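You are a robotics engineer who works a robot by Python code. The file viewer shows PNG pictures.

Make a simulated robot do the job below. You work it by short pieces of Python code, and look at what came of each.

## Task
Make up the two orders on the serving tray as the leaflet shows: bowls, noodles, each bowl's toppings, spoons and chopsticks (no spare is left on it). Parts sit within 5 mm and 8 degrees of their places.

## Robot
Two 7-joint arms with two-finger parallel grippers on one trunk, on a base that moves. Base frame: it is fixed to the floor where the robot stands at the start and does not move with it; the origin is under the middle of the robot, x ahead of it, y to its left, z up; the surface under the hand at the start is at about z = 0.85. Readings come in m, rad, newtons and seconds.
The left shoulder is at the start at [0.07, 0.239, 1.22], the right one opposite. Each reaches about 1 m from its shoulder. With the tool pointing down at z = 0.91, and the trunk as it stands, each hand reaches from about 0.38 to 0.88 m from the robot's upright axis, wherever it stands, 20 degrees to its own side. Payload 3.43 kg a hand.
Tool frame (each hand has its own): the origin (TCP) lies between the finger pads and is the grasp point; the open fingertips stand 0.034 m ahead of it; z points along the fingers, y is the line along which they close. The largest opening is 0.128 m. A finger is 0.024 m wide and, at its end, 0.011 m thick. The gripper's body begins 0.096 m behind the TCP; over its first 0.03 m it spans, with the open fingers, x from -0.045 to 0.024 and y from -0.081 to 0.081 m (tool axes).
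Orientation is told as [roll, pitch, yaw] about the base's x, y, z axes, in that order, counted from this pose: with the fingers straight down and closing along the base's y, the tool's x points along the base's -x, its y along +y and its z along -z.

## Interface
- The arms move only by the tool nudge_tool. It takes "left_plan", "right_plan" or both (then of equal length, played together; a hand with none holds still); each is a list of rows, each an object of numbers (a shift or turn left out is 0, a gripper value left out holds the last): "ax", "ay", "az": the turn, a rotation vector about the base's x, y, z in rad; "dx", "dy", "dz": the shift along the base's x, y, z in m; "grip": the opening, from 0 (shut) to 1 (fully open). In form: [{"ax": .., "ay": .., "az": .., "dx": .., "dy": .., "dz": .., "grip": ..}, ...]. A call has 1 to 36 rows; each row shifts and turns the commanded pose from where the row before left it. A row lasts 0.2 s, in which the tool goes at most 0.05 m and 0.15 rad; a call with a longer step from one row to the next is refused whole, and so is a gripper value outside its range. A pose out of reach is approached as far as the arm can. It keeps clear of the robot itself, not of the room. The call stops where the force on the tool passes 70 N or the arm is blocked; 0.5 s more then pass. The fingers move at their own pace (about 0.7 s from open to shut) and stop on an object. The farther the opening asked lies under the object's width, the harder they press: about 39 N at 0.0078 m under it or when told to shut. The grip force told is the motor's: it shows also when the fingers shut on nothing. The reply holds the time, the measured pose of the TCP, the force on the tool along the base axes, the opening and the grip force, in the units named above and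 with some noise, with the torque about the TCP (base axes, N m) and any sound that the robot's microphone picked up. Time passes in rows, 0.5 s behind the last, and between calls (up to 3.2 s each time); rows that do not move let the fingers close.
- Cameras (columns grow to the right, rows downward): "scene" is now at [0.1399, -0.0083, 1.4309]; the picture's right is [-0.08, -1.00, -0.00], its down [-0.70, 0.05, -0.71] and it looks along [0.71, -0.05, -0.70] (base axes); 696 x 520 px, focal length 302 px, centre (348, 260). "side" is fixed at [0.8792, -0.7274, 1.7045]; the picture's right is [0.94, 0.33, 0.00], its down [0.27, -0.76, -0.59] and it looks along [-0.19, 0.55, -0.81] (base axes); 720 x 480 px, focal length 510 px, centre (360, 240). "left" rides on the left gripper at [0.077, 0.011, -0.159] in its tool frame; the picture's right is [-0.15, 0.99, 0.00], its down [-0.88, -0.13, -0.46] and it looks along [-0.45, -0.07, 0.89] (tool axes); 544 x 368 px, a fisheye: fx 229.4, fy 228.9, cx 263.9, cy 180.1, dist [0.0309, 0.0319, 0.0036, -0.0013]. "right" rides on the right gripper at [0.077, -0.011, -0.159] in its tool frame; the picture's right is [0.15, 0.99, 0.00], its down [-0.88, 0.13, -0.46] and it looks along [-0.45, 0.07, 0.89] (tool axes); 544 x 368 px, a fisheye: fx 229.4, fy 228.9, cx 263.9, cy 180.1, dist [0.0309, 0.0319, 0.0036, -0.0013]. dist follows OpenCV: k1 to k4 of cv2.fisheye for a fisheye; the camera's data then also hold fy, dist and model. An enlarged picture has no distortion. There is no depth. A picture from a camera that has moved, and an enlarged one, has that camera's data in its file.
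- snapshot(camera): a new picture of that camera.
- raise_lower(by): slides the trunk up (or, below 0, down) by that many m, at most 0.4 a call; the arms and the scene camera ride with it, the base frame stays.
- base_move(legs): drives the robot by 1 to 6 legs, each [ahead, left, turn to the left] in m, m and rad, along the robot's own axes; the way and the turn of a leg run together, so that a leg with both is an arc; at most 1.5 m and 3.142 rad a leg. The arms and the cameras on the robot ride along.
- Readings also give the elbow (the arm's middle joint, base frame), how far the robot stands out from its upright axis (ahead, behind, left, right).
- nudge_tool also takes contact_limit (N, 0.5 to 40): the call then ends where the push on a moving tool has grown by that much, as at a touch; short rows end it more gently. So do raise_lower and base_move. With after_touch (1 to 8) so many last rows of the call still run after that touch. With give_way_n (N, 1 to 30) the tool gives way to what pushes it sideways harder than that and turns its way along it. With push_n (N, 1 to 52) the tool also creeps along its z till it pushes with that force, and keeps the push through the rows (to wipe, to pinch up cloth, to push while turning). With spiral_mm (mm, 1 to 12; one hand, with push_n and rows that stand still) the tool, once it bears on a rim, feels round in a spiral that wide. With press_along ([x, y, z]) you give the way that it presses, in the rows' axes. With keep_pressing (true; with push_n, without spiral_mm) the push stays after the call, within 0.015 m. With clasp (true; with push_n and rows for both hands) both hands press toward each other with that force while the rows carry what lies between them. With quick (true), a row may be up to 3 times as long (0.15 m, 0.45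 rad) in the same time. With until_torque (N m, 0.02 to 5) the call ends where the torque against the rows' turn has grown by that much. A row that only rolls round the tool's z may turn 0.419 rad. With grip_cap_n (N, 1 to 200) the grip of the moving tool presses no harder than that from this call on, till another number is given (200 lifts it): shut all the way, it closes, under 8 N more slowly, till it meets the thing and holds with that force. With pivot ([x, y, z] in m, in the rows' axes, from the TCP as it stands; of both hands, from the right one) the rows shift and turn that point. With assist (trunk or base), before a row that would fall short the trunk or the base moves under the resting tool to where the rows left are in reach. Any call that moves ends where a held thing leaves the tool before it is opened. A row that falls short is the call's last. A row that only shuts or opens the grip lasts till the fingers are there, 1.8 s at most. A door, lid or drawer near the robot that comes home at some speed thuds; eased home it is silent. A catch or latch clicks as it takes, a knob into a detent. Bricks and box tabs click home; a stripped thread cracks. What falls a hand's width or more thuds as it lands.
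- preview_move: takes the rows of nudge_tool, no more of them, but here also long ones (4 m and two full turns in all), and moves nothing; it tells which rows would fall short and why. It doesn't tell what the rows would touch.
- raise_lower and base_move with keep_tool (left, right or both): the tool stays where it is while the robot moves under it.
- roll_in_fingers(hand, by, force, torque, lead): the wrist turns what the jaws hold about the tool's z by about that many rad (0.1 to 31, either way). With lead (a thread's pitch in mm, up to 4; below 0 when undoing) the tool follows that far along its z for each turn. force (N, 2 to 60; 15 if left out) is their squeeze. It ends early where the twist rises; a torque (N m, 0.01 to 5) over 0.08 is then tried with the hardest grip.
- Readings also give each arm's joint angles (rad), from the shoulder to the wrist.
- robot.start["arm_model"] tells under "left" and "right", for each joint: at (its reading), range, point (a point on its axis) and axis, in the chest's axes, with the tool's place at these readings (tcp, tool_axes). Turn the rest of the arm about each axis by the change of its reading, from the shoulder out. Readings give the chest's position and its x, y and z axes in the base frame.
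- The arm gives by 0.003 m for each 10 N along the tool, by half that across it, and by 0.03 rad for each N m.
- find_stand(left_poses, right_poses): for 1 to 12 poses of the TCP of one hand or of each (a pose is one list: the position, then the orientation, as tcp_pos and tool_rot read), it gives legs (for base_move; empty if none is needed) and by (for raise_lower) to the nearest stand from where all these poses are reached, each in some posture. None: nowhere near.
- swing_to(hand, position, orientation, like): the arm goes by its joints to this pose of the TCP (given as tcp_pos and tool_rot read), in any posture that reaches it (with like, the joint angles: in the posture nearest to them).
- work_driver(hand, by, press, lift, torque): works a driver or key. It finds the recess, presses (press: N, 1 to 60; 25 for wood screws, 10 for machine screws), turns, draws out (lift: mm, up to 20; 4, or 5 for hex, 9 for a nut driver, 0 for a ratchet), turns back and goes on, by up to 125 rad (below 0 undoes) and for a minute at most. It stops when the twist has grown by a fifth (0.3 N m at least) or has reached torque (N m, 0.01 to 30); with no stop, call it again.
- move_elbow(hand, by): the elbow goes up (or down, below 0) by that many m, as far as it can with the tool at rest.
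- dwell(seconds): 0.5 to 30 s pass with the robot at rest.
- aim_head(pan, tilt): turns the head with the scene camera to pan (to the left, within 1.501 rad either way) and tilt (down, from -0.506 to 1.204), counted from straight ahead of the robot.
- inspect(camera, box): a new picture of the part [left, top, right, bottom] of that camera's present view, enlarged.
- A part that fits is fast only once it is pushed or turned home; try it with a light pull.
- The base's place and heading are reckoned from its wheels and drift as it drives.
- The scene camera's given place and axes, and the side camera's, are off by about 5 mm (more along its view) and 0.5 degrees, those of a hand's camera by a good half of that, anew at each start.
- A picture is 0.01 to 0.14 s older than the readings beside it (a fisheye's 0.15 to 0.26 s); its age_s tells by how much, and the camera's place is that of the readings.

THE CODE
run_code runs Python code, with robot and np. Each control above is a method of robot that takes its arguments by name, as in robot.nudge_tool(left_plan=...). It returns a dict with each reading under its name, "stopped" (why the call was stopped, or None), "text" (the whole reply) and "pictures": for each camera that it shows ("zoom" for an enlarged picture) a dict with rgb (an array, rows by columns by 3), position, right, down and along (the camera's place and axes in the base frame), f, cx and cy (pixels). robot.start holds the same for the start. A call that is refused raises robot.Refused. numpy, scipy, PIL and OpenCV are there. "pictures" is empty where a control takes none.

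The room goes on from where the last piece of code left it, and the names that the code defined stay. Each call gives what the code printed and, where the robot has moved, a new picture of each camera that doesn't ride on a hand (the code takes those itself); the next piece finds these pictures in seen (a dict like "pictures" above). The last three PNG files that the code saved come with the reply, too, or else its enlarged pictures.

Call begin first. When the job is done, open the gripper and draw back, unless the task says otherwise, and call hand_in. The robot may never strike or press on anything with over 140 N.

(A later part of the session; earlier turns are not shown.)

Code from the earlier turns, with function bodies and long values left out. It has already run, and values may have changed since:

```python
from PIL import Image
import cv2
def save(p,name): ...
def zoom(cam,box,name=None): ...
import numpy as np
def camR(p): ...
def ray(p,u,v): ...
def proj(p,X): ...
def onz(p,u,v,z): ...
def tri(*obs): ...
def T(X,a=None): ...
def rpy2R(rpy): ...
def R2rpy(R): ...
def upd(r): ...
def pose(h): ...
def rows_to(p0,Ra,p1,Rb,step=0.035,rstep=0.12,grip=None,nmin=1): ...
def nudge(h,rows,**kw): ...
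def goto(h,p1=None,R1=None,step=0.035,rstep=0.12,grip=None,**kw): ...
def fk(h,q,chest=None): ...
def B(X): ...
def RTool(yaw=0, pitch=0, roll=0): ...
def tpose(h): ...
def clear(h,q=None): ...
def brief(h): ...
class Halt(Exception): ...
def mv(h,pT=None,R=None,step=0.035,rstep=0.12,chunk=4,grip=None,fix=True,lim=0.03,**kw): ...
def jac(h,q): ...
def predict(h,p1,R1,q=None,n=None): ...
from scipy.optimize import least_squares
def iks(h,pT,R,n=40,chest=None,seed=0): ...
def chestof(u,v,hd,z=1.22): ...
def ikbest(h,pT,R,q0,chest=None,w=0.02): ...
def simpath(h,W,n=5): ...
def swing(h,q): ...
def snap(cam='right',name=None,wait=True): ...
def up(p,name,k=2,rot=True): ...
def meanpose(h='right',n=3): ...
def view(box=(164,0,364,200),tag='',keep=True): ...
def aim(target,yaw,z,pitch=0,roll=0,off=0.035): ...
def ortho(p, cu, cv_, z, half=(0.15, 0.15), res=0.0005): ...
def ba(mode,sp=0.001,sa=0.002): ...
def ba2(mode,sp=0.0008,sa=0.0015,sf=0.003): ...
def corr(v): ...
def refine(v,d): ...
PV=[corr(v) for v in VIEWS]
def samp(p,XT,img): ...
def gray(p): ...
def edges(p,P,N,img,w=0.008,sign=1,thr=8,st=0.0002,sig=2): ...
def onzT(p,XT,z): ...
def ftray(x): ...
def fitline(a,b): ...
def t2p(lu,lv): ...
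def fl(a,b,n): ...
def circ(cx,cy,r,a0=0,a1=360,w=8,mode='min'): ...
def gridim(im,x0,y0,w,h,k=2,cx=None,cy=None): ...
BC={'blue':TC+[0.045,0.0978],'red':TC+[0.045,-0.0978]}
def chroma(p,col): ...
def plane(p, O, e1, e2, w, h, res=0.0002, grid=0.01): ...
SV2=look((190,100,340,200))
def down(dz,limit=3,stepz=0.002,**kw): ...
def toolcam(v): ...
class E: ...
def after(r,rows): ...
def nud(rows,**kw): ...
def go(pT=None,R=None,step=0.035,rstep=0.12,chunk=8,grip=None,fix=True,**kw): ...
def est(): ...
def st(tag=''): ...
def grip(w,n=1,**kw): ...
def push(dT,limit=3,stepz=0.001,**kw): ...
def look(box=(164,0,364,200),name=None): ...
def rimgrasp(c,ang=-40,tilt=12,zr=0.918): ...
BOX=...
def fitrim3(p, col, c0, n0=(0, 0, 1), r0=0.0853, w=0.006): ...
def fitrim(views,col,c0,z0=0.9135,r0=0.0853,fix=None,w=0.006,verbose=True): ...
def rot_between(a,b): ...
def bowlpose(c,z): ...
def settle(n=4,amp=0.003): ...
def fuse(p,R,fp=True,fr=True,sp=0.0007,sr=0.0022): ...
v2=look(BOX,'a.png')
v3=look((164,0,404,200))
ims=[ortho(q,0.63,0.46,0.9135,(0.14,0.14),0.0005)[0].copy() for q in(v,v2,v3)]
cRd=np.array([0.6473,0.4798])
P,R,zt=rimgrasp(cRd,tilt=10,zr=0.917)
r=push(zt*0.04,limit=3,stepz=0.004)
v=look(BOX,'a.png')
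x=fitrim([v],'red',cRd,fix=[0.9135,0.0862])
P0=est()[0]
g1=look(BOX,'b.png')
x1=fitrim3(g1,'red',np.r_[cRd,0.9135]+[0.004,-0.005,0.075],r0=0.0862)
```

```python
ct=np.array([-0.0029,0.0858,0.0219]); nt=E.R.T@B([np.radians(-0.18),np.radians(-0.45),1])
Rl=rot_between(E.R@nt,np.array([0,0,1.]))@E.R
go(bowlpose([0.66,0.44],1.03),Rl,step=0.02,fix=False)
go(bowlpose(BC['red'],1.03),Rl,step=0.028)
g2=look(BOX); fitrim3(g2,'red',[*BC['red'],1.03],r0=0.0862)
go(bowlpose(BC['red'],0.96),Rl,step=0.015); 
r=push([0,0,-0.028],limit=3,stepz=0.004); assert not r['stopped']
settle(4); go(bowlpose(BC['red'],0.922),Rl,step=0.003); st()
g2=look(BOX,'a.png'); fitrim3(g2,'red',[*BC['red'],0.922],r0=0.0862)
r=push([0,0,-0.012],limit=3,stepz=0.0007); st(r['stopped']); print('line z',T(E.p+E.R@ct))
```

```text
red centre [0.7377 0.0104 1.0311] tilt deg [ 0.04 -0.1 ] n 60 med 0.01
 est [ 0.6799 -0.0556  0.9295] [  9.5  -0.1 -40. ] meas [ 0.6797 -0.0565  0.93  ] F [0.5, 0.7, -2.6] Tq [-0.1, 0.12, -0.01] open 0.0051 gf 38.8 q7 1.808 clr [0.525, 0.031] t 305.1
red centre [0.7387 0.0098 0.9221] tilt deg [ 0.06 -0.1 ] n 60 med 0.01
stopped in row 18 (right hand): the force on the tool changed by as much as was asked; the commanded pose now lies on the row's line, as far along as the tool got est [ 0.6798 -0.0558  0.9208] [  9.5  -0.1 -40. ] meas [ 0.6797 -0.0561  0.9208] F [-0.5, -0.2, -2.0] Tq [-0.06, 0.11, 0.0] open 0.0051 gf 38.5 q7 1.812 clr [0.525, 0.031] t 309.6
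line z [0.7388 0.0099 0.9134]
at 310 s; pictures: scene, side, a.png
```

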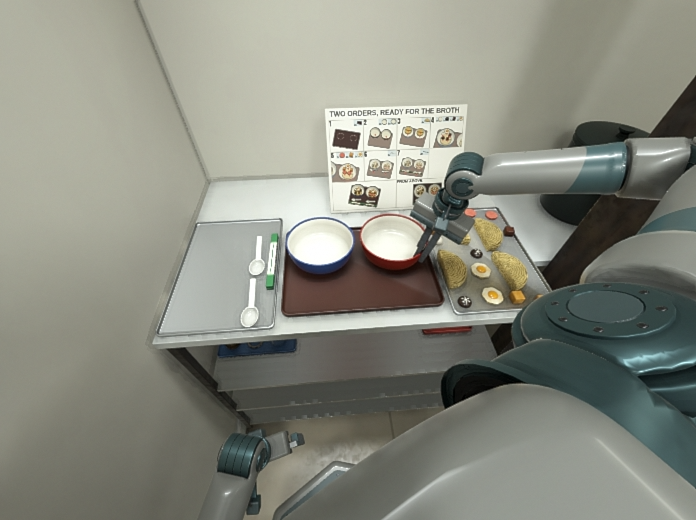

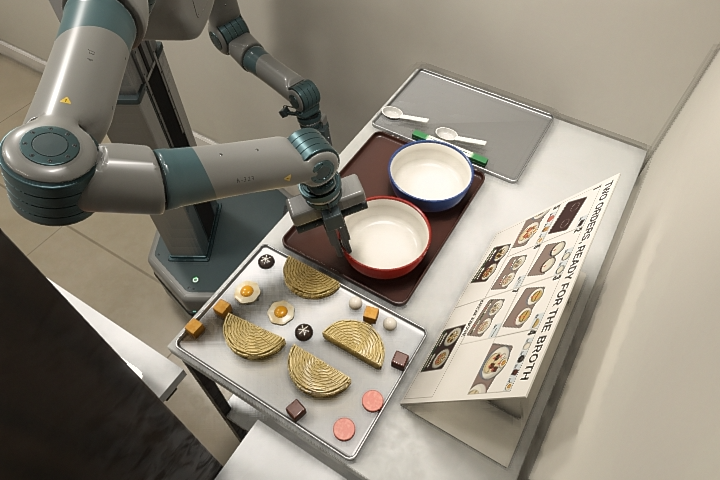

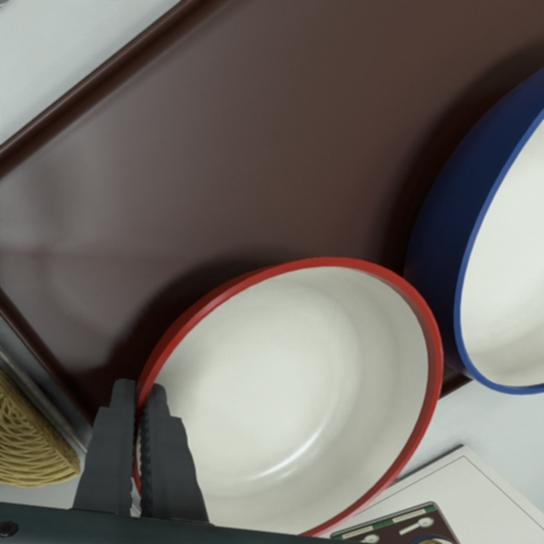

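```python
nud([dict(dz=-0.0004)])
grip(0.010); grip(0.028); st()
zt=T(E.R[:,2]); go(est()[0]-zt*0.06,step=0.012,fix=False)
BV=[]
for tgt,yaw,z in[([0.735,0.03,0.9],0,1.03),([0.735,0.03,0.9],90,1.05),([0.73,0.11,0.9],180,1.12),([0.735,0.2,0.9],90,1.05),([0.735,0.2,0.9],0,1.03)]:
    P,R=aim(tgt,yaw,z); go(P,R,grip=0.128); v=look((134,0,394,200)); BV.append(v)
    for c in('blue','red'):
        if abs(tgt[1]-BC[c][1])<0.12: fitrim([v],c,BC[c],fix=[0.9135,0.0862])
xb_=fitrim(BV,'blue',BC['blue']); xr_=fitrim(BV,'red',BC['red'])
def fittray(views):
    obs=[]
    for j,p in enumerate(views):
        img=gray(p); z=0.8657
        for side,(P,N) in enumerate([(np.c_[np.full(60,0.5498),np.linspace(-0.06,0.28,60),np.full(60,z)],[-1,0,0]),(np.c_[np.full(16,0.8384),np.linspace(0.085,0.13,16),np.full(16,z)],[1,0,0]),
                    (np.c_[np.linspace(0.575,0.66,30),np.full(30,0.306),np.full(30,z)],[0,1,0]),(np.c_[np.linspace(0.575,0.66,30),np.full(30,-0.090),np.full(30,z)],[0,-1,0])]):
            Eg,ok=edges(p,P,np.tile(N,(len(P),1)).astype(float),img,w=0.005,thr=18)
            if len(Eg)>8: print('view',j,['front .5498','back .8384','left .3061','right -.0901'][side],np.median(Eg[:,side//2]).round(4))
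fittray(BV)
Image.fromarray(ortho(BV[2],0.70,0.108,0.9135,(0.17,0.22),0.0005)[0]).save('a.png')
grip(0); go([*BC['blue'],0.96],RTool(0)); go([*BC['blue'],0.912],step=0.012)
r=push([0,0,-0.024],limit=2.5); st(r['stopped'])
go([*BC['blue'],0.98],step=0.015)
```

```text
est [ 0.68   -0.0552  0.9206] [  9.5  -0.1 -40. ] meas [ 0.681  -0.0539  0.9207] F [0.9, -0.9, 0.0] Tq [-0.02, 0.01, 0.04] open 0.0282 gf 0.0 q7 1.81 clr [0.525, 0.031] t 311.4
red [0.7387 0.0098 0.9135 0.0862] n 117 med 0.01
red [0.7386 0.0099 0.9135 0.0862] n 120 med 0.2
blue [0.7407 0.2045 0.9135 0.0862] n 115 med 0.01
red [0.7396 0.0101 0.9135 0.0862] n 91 med 0.02
blue [0.7388 0.2057 0.9135 0.0862] n 120 med 0.2
blue [0.7398 0.2052 0.9135 0.0862] n 120 med 0.2
blue [0.74   0.2052 0.9119 0.0866] n 403 med 0.38
red [0.7388 0.0098 0.9129 0.0862] n 376 med 0.2
view 0 front .5498 0.5498
view 0 back .8384 0.838
view 0 right -.0901 -0.091
view 1 front .5498 0.5504
view 1 back .8384 0.838
view 1 right -.0901 -0.0907
view 2 front .5498 0.5516
view 2 back .8384 0.8392
view 2 left .3061 0.3052
view 3 front .5498 0.5484
view 3 back .8384 0.8372
view 3 left .3061 0.3064
view 4 front .5498 0.5494
view 4 back .8384 0.8378
view 4 left .3061 0.3058
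stopped in row 18 (right hand): the force on the tool changed by as much as was asked; the commanded pose now lies on the row's line, as far along as the tool got est [0.7385 0.2055 0.8972] [0. 0. 0.] meas [0.738  0.2052 0.8972] F [-0.1, 0.7, 1.8] Tq [-0.01, -0.01, -0.01] open 0.0001 gf 28.1 q7 1.318 clr [0.295, 0.248] t 343.6
at 346 s; pictures: scene, side, a.png
```

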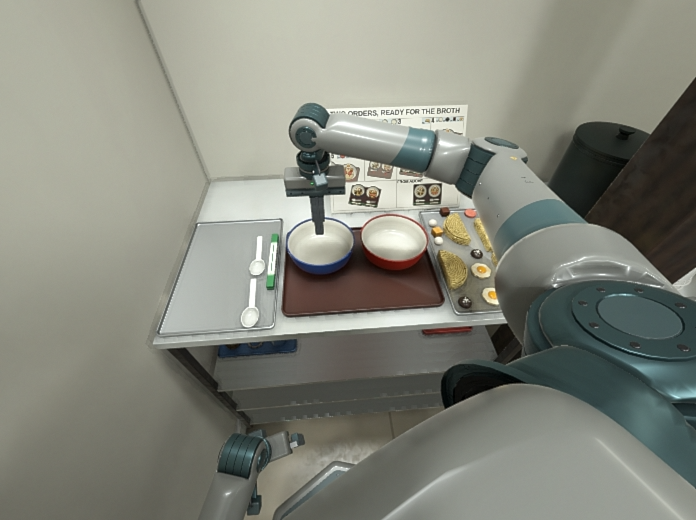

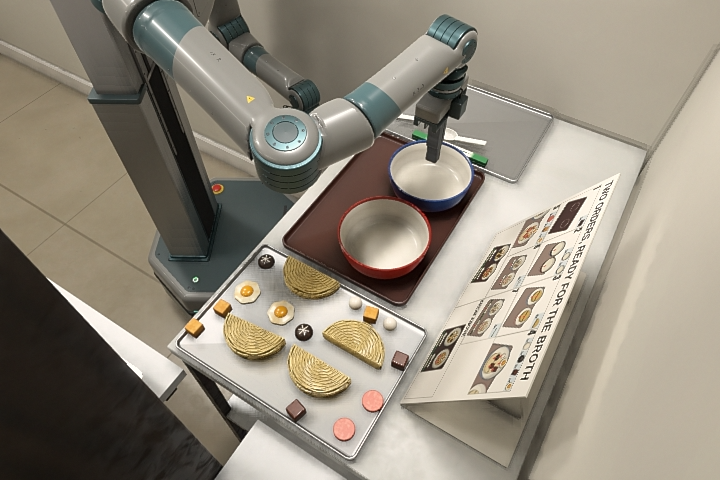

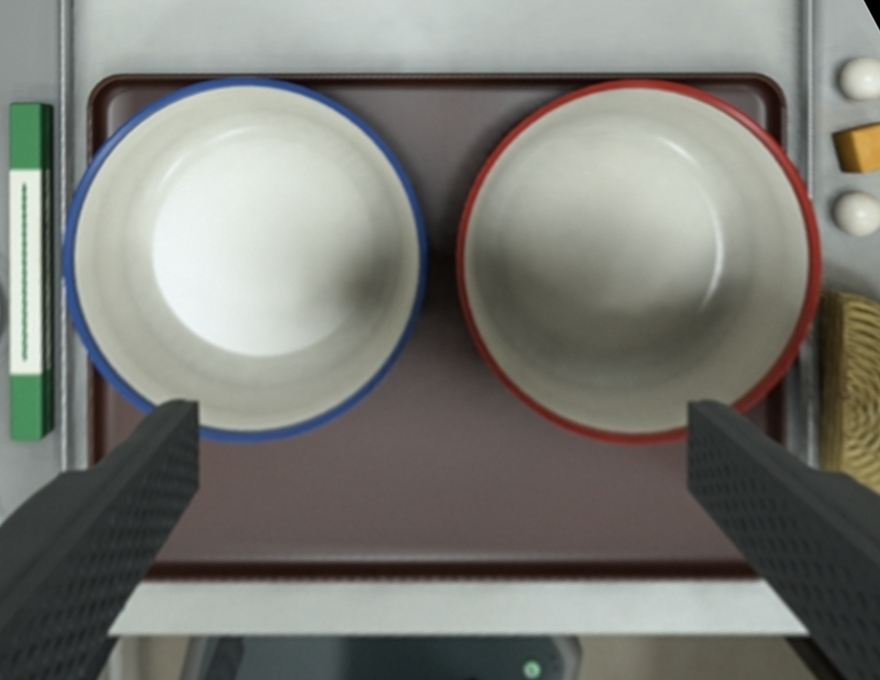

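```python
def og(p,cu,cv_,z,hu=0.06,hv=None,res=0.0002,grid=0.01):
    return plane(p,[cu,cv_,z],[0,-1,0],[1,0,0],2*(hv or hu),2*hu,res,grid)
go([0.70,-0.05,1.06],RTool(30),grip=0.128)
P,R=aim([0.70,-0.235,0.86],90,1.10); go(P,R); M1=look((144,0,384,200))
Image.fromarray(og(M1,0.70,-0.235,0.875,0.18,0.15,0.0003,0.02)).save('a.png')
```

```text
at 352 s; pictures: scene, side, a.png
```

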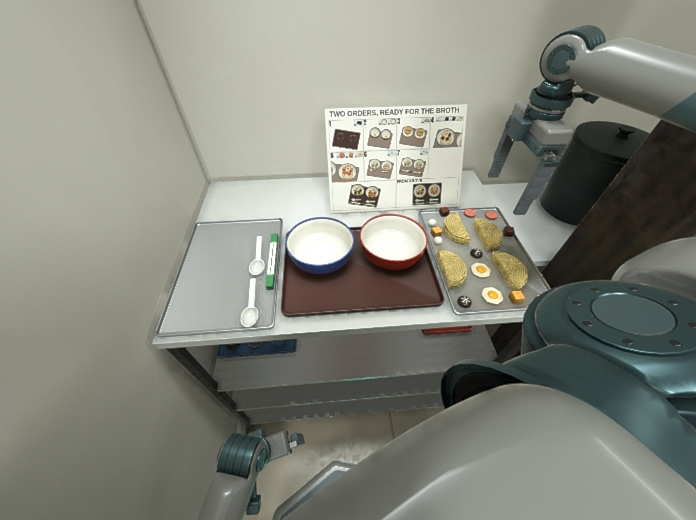

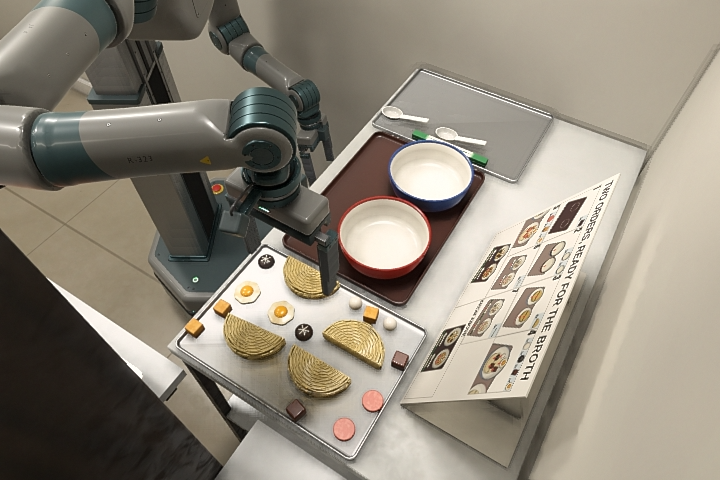

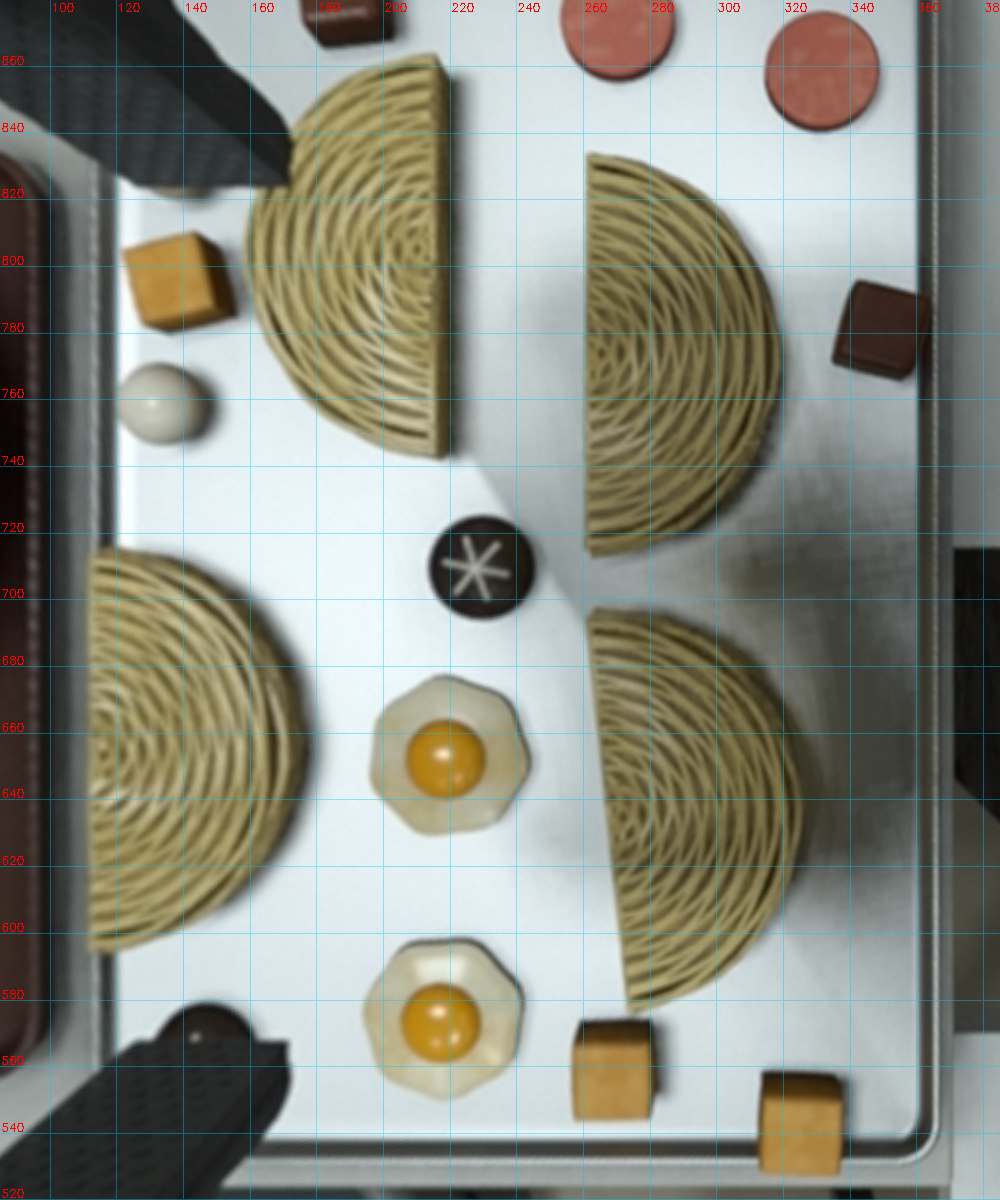

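```python
def yellow(p):
    im=cv2.GaussianBlur(p['rgb'].astype(np.float32),(0,0),0.5); return 255*(im[...,0]+im[...,1]-2*im[...,2])/(im.sum(2)+20)
def rot2(a): return np.array([[np.cos(a),-np.sin(a)],[np.sin(a),np.cos(a)]])
def noodle_outline(Rr,d):
    a=np.linspace(-1,1,50)*(np.arccos(d/Rr)-0.06); arc=np.c_[np.cos(a),np.sin(a)]
    y=np.linspace(-1,1,36)*(Rr-0.005)
    return np.r_[Rr*arc,np.c_[np.full(36,d),y]],np.r_[arc,np.tile([-1.,0],(36,1))]
def fitprism(views,outline,x0,shape,zb,zt_,imgf,free=(),w=0.006,thr=5,only_top=False,verbose=True,tag=''):
    # x0: u,v,angle ; shape: list ; free: indices into [*shape,zb,zt]
    x=np.array(x0,float); ex=np.r_[shape,zb,zt_].astype(float); free=list(free); imgs=[imgf(p) for p in views]
    for it in range(4):
        P,N=outline(*ex[:-2]); Rm=rot2(x[2]); Pw=P@Rm.T+x[:2]; Nw=N@Rm.T; obs=[]
        for p,img in zip(views,imgs):
            cam=T(p['position']); top=((cam[:2]-Pw)*Nw).sum(1)<0
            Eg,ok=edges(p,np.c_[Pw,np.where(top,ex[-1],ex[-2])],np.c_[Nw,0*Nw[:,0]],img,w=w if it<2 else 0.003,sign=-1,thr=thr,sig=3)
            idx=np.where(ok)[0]
            if only_top: k=top[idx]|(((cam[:2]-Pw)*Nw).sum(1)[idx]<0.02); idx=idx[k]; Eg=Eg[k]
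            if len(idx): obs.append((cam,Eg,idx,top[idx]))
        def f(y):
            e=ex.copy(); e[free]=y[3:]; P,N=outline(*e[:-2]); Rm=rot2(y[2]); Pw=P@Rm.T+y[:2]; Nw=N@Rm.T; out=[]
            for cam,Eg,idx,tp in obs:
                d=Eg-cam; z=np.where(tp,e[-1],e[-2]); Q=cam+d*((z-cam[2])/d[:,2])[:,None]
                out.append(((Q[:,:2]-Pw[idx])*Nw[idx]).sum(1))
            return np.concatenate(out)*1e3
        s=least_squares(f,np.r_[x,ex[free]],loss='cauchy',f_scale=0.6,x_scale=np.r_[.001,.001,.02,[.001]*len(free)]); x=s.x[:3]; ex[free]=s.x[3:]
    if verbose: print(tag,'uv',x[:2],'deg',np.degrees(x[2]).round(1),'shape',ex,'n',len(s.fun),'med',np.median(np.abs(s.fun)).round(2))
    return x,ex
NP={1:[0.655,-0.113,-np.pi/2],2:[0.802,-0.219,np.pi/2],3:[0.773,-0.259,-np.pi/2],4:[0.637,-0.266,np.radians(-84.5)]}
for k in NP:
    x,ex=fitprism(PV+[M1],noodle_outline,NP[k],[0.059,0.002],0.855,0.88,yellow,free=(0,1,2,3),tag=k); NP[k]=x
```

```text
1 uv [ 0.6545 -0.1118] deg -90.0 shape [0.0601 0.0002 0.8594 0.8765] n 1323 med 0.41
2 uv [ 0.8031 -0.2197] deg 90.1 shape [0.0604 0.0024 0.859  0.8753] n 1145 med 0.4
3 uv [ 0.773  -0.2574] deg -90.4 shape [0.0608 0.0033 0.8572 0.8753] n 1278 med 0.4
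4 uv [ 0.6355 -0.2641] deg -83.9 shape [0.061  0.0029 0.8577 0.8741] n 1325 med 0.42
at 352 s; pictures: none, as the robot has not moved
```

```python
sil=[(709,917),(706.7,903),(704.5,892),(702,882),(700,876),(697,869),(694,864.5),(690,860.5),(685,857),(680,854.5),(670,850),(660,846.5),(650,844),(630,840.5)]
cam=T(SV2['position'])
for z in np.arange(0.856,0.92,0.004):
    ds=[]
    for a,b in sil:
        X=np.array([a/1e3,0.49,b/1e3]); Q=cam+(X-cam)*(z-cam[2])/(X[2]-cam[2]); ds.append(np.hypot(Q[0]-0.6194,Q[1]-0.49))
    print(round(z,3),round(min(ds)*1e3,1),end=' | ')
def noodle_grasp(x,mode,off=0.0):
    a=x[2]; d=np.array([np.cos(a),np.sin(a)])
    if mode=='flat': return x[:2]+d*0.0317
    return x[:2]+d*off
x=NP[4]; g=noodle_grasp(x,'flat'); yaw=np.degrees(x[2])+90
go([*g,1.0],RTool(yaw),grip=0.072); go([*g,0.95],step=0.02); st()
BX=(184,20,344,180)
v=look(BX); x,_=fitprism([v],noodle_outline,x,[0.0605,0.0028],0.8575,0.875,yellow)
Image.fromarray(og(v,*g,0.875,0.08)).save('a.png')
```

```text
0.856 52.3 | 0.86 63.8 | 0.864 71.5 | 0.868 76.5 | 0.872 79.1 | 0.876 80.6 | 0.88 82.7 | 0.884 83.4 | 0.888 86.7 | 0.892 85.1 | 0.896 88.0 | 0.9 88.5 | 0.904 87.6 | 0.908 92.6 | 0.912 95.4 | 0.916 89.7 | 0.92 92.5 |  est [ 0.6387 -0.2958  0.9497] [0.  0.  6.1] meas [ 0.6381 -0.2964  0.9488] F [-0.1, -0.1, 0.5] Tq [-0.02, 0.01, 0.01] open 0.0713 gf 0.0 q7 0.393 clr [0.526, 0.043] t 357.7
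 uv [ 0.6336 -0.2636] deg -84.1 shape [0.0605 0.0028 0.8575 0.875 ] n 69 med 0.31
at 358 s; pictures: scene, side, a.png
```

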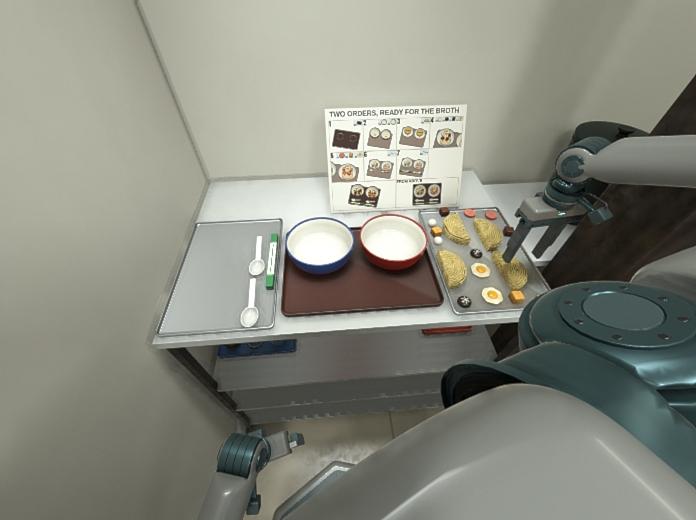

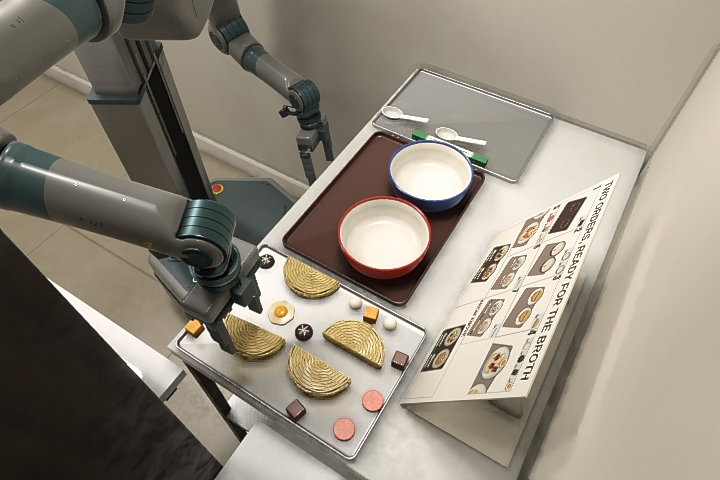

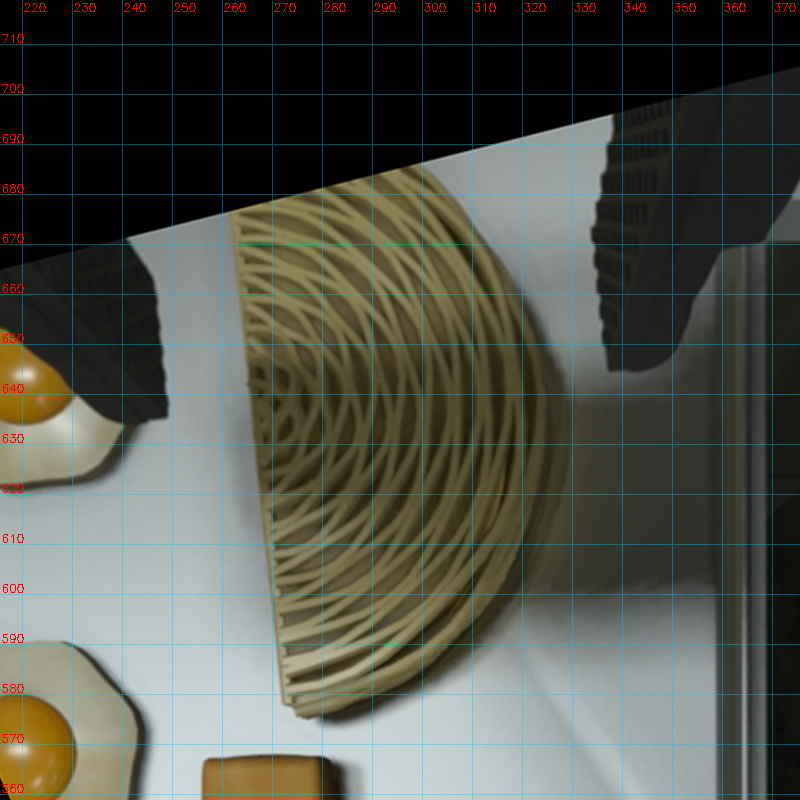

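```python
BX=(174,40,354,220)
RN=[0.0605,0.0028]
def nfit(v,x0,dz=0,**kw): return fitprism([v],noodle_outline,x0,RN,0.8575+dz,0.875+dz,yellow,**kw)[0]
r=push([0,0,-0.03],limit=2.5,stepz=0.004); assert not r['stopped'],r['stopped']
v=look(BX); x=nfit(v,NP[4]); assert np.linalg.norm(x[:2]-NP[4][:2])<0.004
r=push([0,0,0.8995-est()[0][2]],limit=2.5,stepz=0.003); assert not r['stopped'],r['stopped']
v0=look(BX); x=nfit(v0,NP[4])
grip(0.03,n=2,grip_cap_n=12); st()
v1=look(BX); x=nfit(v1,x)
Image.fromarray(np.hstack([v0['rgb'],v1['rgb']])).save('a.png')
```

```text
uv [ 0.6377 -0.2634] deg -83.8 shape [0.0605 0.0028 0.8575 0.875 ] n 78 med 0.21
 uv [ 0.6358 -0.2635] deg -83.9 shape [0.0605 0.0028 0.8575 0.875 ] n 77 med 0.37
 est [ 0.6387 -0.2956  0.8998] [-0.   0.   6.1] meas [ 0.6403 -0.2957  0.9011] F [0.3, -0.2, 0.8] Tq [0.0, -0.11, -0.03] open 0.0576 gf 11.3 q7 0.41 clr [0.526, 0.04] t 364.8
 uv [ 0.6342 -0.2634] deg -83.9 shape [0.0605 0.0028 0.8575 0.875 ] n 83 med 0.56
at 365 s; pictures: scene, side, a.png
```

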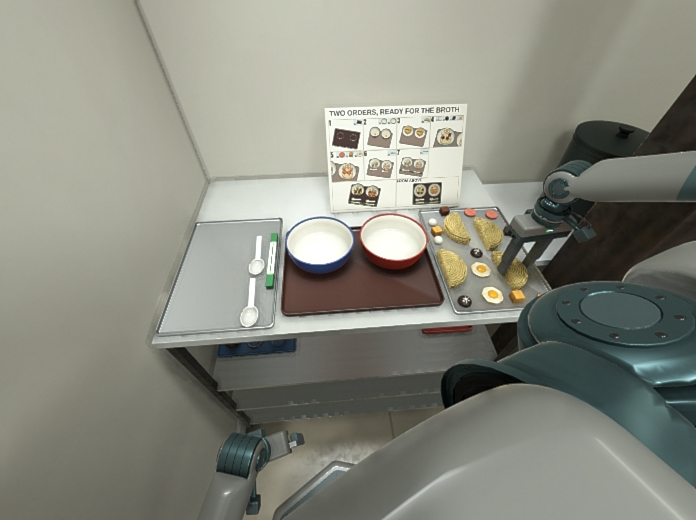

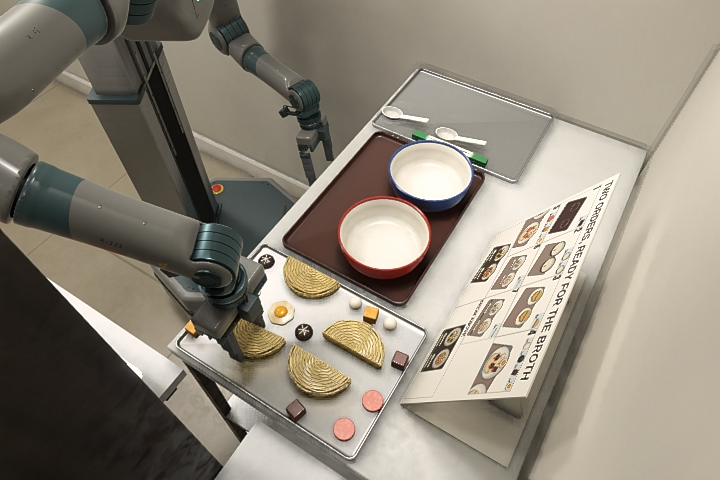

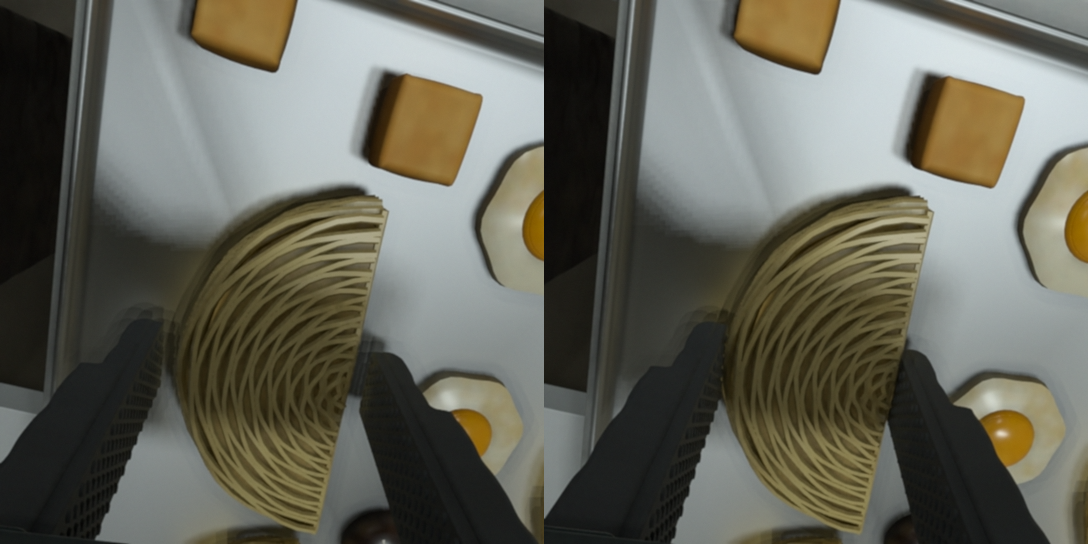

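```python
def intool(x,z):  # part pose (u,v,angle) at height z -> offset in tool frame, angle relative to tool yaw
    return E.R.T@(B([x[0],x[1],z])-E.p), x[2]-np.radians(est()[1][2])
def fromtool(o,da):
    P=T(E.p+E.R@o); return np.array([P[0],P[1],np.radians(est()[1][2])+da]),P[2]
def toolfor(o,da,target,ang,z):
    R=RTool(np.degrees(ang-da)); P=np.array([target[0],target[1],0])-T(R@o); P[2]=z; return P,R
def wrapto(a,ref): return a+2*np.pi*np.round((ref-a)/(2*np.pi))
o,da=intool([*NP[4][:2]*0.5+x[:2]*0.5,x[2]],0.875); print(o,np.degrees(da))
P0=est()[0]; go(P0+[0,0,0.01],step=0.004,fix=False); go(P0+[0,0,0.095],step=0.02,fix=False); st()
BCm={'blue':np.array([0.7394,0.2056]),'red':np.array([0.7389,0.0100])}
P,R=toolfor(o,da,BCm['blue']+[0.0005,0],0,0.995); print(P)
go(P,R,step=0.03); st()
v=look(BX,'a.png'); xp,zp=fromtool(o,da); x=nfit(v,xp,zp-0.875); print(intool(x,zp))
fitrim([v],'blue',BCm['blue'],fix=[0.9135,0.0862])
```

```text
[0.0005 0.0321 0.0248] -89.99348389035228
 est [ 0.6394 -0.2958  0.9947] [-0.   0.   6.1] meas [ 0.6418 -0.2967  0.9944] F [0.2, -0.4, -0.1] Tq [0.01, 0.04, 0.0] open 0.0576 gf 10.7 q7 0.372 clr [0.527, 0.042] t 367.8
[0.772  0.2061 0.995 ]
 est [0.7712 0.2061 0.9951] [ 0.  0. 90.] meas [0.7696 0.206  0.9954] F [0.6, 0.0, -0.4] Tq [0.01, 0.02, 0.02] open 0.0576 gf 11.0 q7 -0.286 clr [0.331, 0.253] t 373.2
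 uv [0.7388 0.2063] deg 0.1 shape [0.0605 0.0028 0.9528 0.9703] n 86 med 0.39
(array([-0.0001,  0.0323,  0.0248]), np.float64(-1.5685623570211449))
blue [0.7404 0.2056 0.9135 0.0862] n 81 med 0.37
at 374 s; pictures: scene, side, a.png
```

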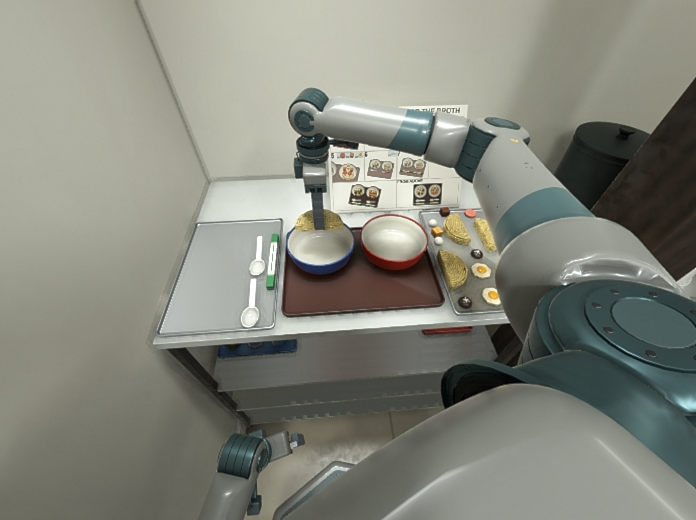

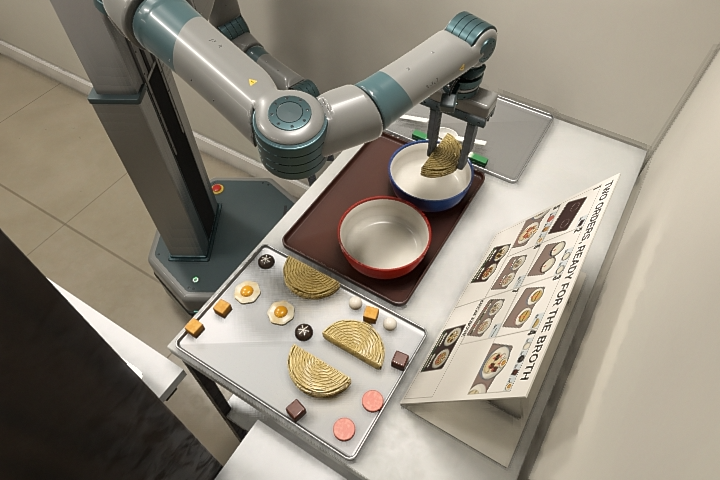

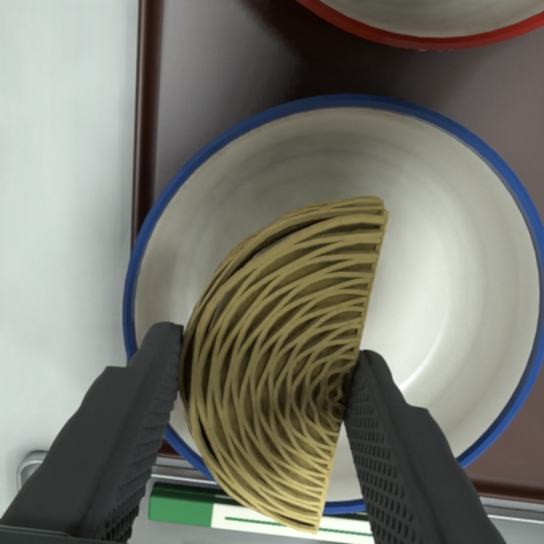

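```python
def setdown(P,R,ztouch,limit=2.0,above=0.006):
    go([P[0],P[1],ztouch+0.05],R,step=0.02)
    r=push([0,0,-0.05+above+0.003],limit=3,stepz=0.004)
    if r['stopped']: st('early touch'); raise Halt('early')
    settle(4); go([P[0],P[1],ztouch+above],R,step=0.003)
    r=push([0,0,-above-0.005],limit=limit,stepz=0.0006); st('touch' if r['stopped'] else 'NO touch'); return r
r=setdown(P,R,0.9098)
v0=look(BX)
```

```text
touch est [0.7719 0.2061 0.9102] [ 0.  0. 90.] meas [0.7718 0.2061 0.9102] F [0.0, 0.1, -0.3] Tq [-0.01, 0.0, 0.04] open 0.0576 gf 11.1 q7 -0.323 clr [0.332, 0.257] t 384.2
at 385 s; pictures: scene, side, 485_zoom.png
```

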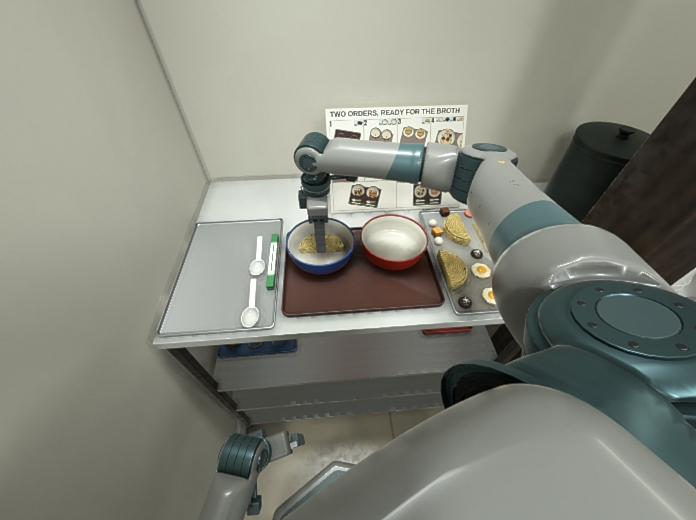

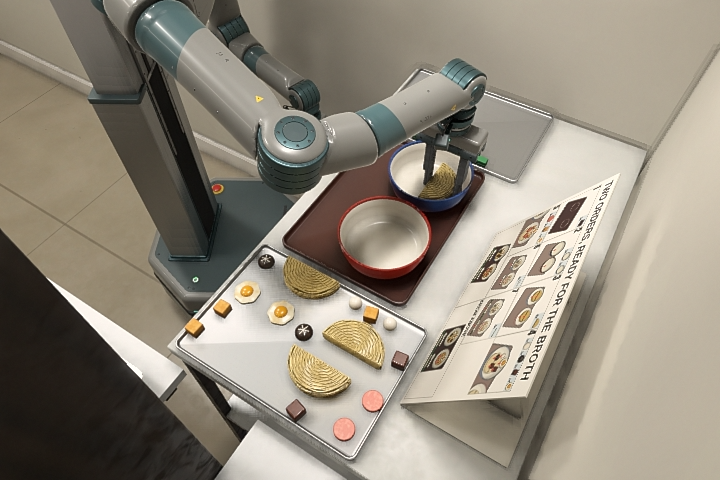

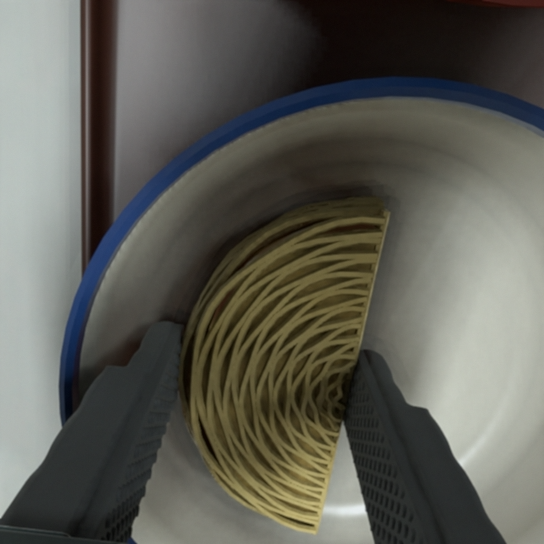

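```python
def release(w,up=0.03):
    grip(w,n=2); st('open')
    nud([dict(dz=0.002)]*3+[dict(dz=up/6)]*4)
release(0.0625)
go(est()[0]+[0,0,0.06],step=0.02,fix=False)
def bowlview(c,yaw=0,z=0.995,box=(164,0,364,200)):
    P,R=aim([*BCm[c],0.885],yaw,z); go(P,R,grip=0.128); return look(box)
v=bowlview('blue',90); xb_=fitrim([v],'blue',BCm['blue'],fix=[0.9135,0.0862]); x=nfit(v,[*BCm['blue'],0],0.0102); print('rel',(x[:2]-xb_[:2])*1e3)
im1=og(v,*BCm['blue'],0.885,0.09,res=0.00025)
go([0.773,-0.27,1.0],RTool(90)); go([0.773,-0.272,0.96],step=0.02); v=look(BX); x=nfit(v,NP[3]); st()
Image.fromarray(np.hstack([im1,og(v,0.773,-0.28,0.875,0.09,res=0.00025)])).save('a.png')
```

```text
open est [0.7716 0.206  0.9099] [-0. -0. 90.] meas [0.7714 0.2055 0.9094] F [0.5, -0.3, 0.3] Tq [-0.01, 0.0, -0.01] open 0.0625 gf 0.1 q7 -0.323 clr [0.332, 0.257] t 385.2
blue [0.7404 0.2052 0.9135 0.0862] n 119 med 0.49
 uv [0.7392 0.2051] deg -0.3 shape [0.0605 0.0028 0.8677 0.8852] n 86 med 0.22
rel [-1.1446 -0.1252]
 uv [ 0.772  -0.2571] deg -90.2 shape [0.0605 0.0028 0.8575 0.875 ] n 85 med 0.57
 est [ 0.7731 -0.2719  0.9599] [ 0.  -0.1 90. ] meas [ 0.7733 -0.2704  0.9594] F [0.9, 0.2, -1.4] Tq [-0.02, -0.01, 0.04] open 0.1276 gf 0.1 q7 -1.175 clr [0.526, 0.026] t 396.9
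at 397 s; pictures: scene, side, a.png
```

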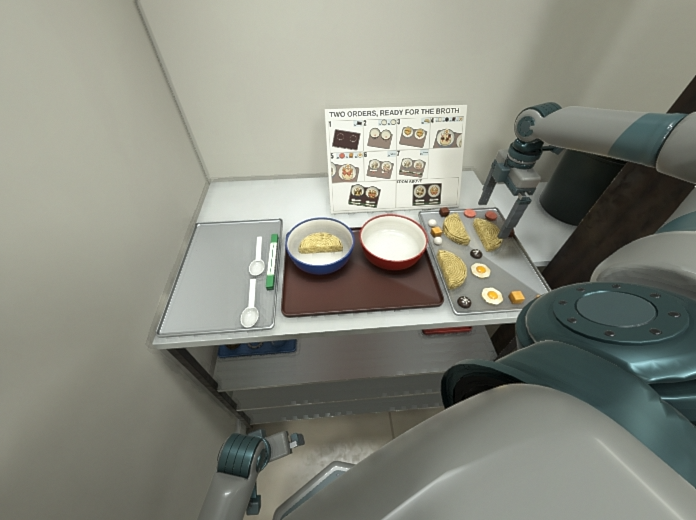

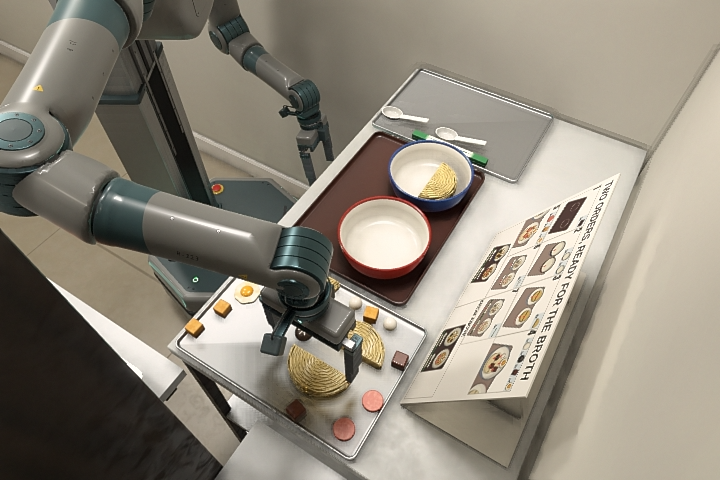

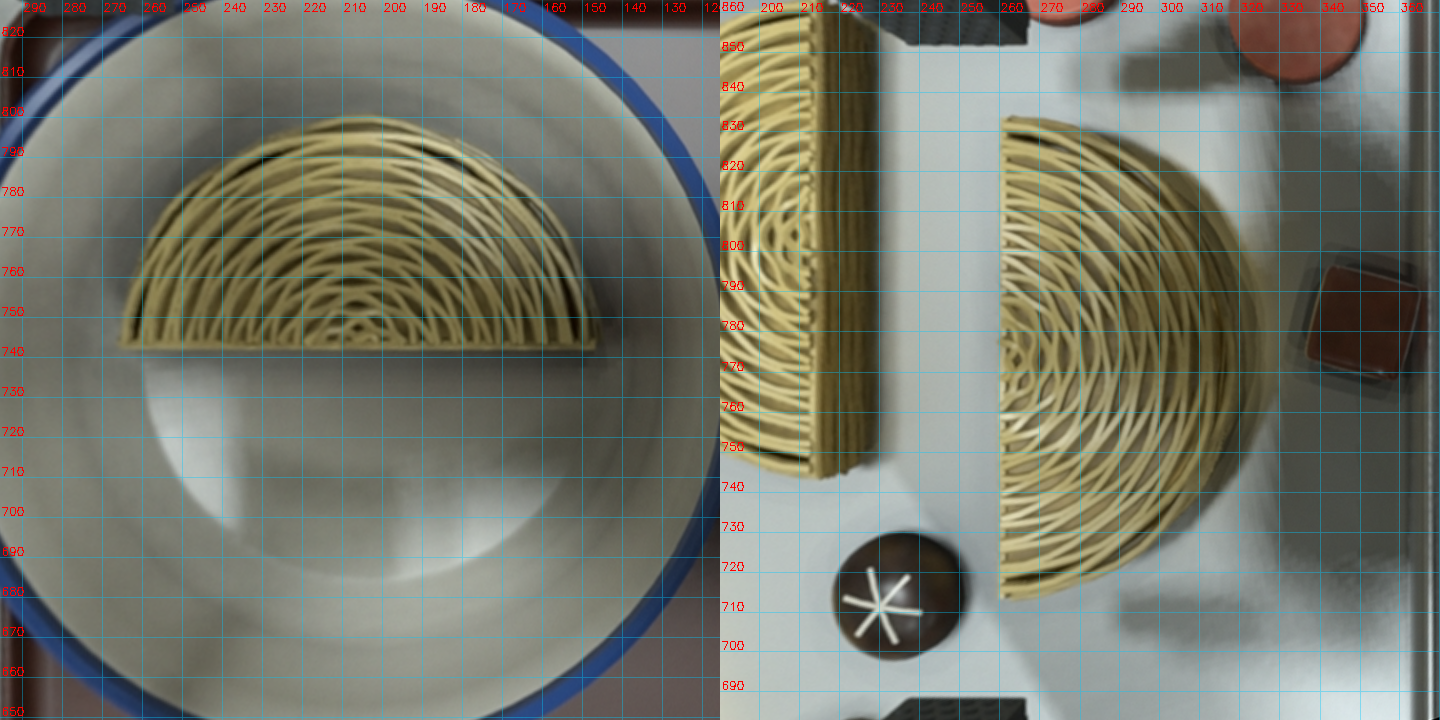

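```python
def pick_chord(k,x0,off,yaw,ztcp=0.901,force=14):
    x=np.array(x0); g=noodle_grasp(x,'chord',off)
    go([*g,0.945],RTool(yaw),step=0.02,grip=0.128)
    v=look(BX); x1=nfit(v,x); assert np.linalg.norm(x1[:2]-x[:2])<0.004
    r=push([0,0,-0.025],limit=2.5,stepz=0.004); assert not r['stopped'],r['stopped']
    v=look(BX); x2=nfit(v,x); assert np.linalg.norm(x2[:2]-x[:2])<0.004
    x=(x+x1+x2)/3; g=noodle_grasp(x,'chord',off); go([*g,0.920],step=0.003)
    r=push([0,0,ztcp-0.920],limit=2,stepz=0.002); st(); assert not r['stopped'],r['stopped']
    v0=look(BX); x3=nfit(v0,x)
    grip(0.09,n=2,grip_cap_n=force); st()
    v1=look(BX); x4=nfit(v1,x3)
    return x4,v0,v1
x,v0,v1=pick_chord(3,NP[3],0.0115,89.7)
o,da=intool(x,0.875); print(o,np.degrees(da))
P0=est()[0]; go(P0+[0,0,0.012],step=0.003,fix=False); st()
v2=look(BX); xp,zp=fromtool(o,da); x=nfit(v2,xp,zp-0.875); print(intool(x,zp))
Image.fromarray(np.hstack([v0['rgb'],v1['rgb'],v2['rgb']])).save('a.png')
```

```text
uv [ 0.7721 -0.256 ] deg -90.5 shape [0.0605 0.0028 0.8575 0.875 ] n 86 med 0.49
 uv [ 0.7727 -0.2563] deg -90.4 shape [0.0605 0.0028 0.8575 0.875 ] n 86 med 0.37
 est [ 0.7724 -0.2682  0.9007] [-0.1  0.1 89.8] meas [ 0.7712 -0.2695  0.9   ] F [-0.2, -0.9, 0.1] Tq [0.0, -0.02, 0.0] open 0.1276 gf 0.0 q7 -1.161 clr [0.526, 0.03] t 403.7
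 uv [ 0.7732 -0.256 ] deg -90.4 shape [0.0605 0.0028 0.8575 0.875 ] n 83 med 0.29
 est [ 0.7724 -0.2683  0.9007] [-0.1  0.2 89.8] meas [ 0.7721 -0.2689  0.9007] F [0.8, -0.5, 1.2] Tq [-0.03, -0.04, 0.01] open 0.1209 gf 11.6 q7 -1.161 clr [0.526, 0.03] t 405.5
 uv [ 0.7706 -0.2569] deg -89.9 shape [0.0605 0.0028 0.8575 0.875 ] n 84 med 0.28
[-0.0114  0.0018  0.0257] -179.70412694575194
 est [ 0.7723 -0.2682  0.9129] [-0.1  0.2 89.9] meas [ 0.772  -0.2681  0.9141] F [-0.1, -0.6, -1.1] Tq [0.0, -0.01, -0.02] open 0.1209 gf 11.9 q7 -1.162 clr [0.526, 0.029] t 407.2
 uv [ 0.7704 -0.2568] deg -89.9 shape [0.0605 0.0028 0.8696 0.8871] n 85 med 0.23
(array([-0.0113,  0.0019,  0.0257]), np.float64(-3.1367400861068973))
at 408 s; pictures: scene, side, a.png
```

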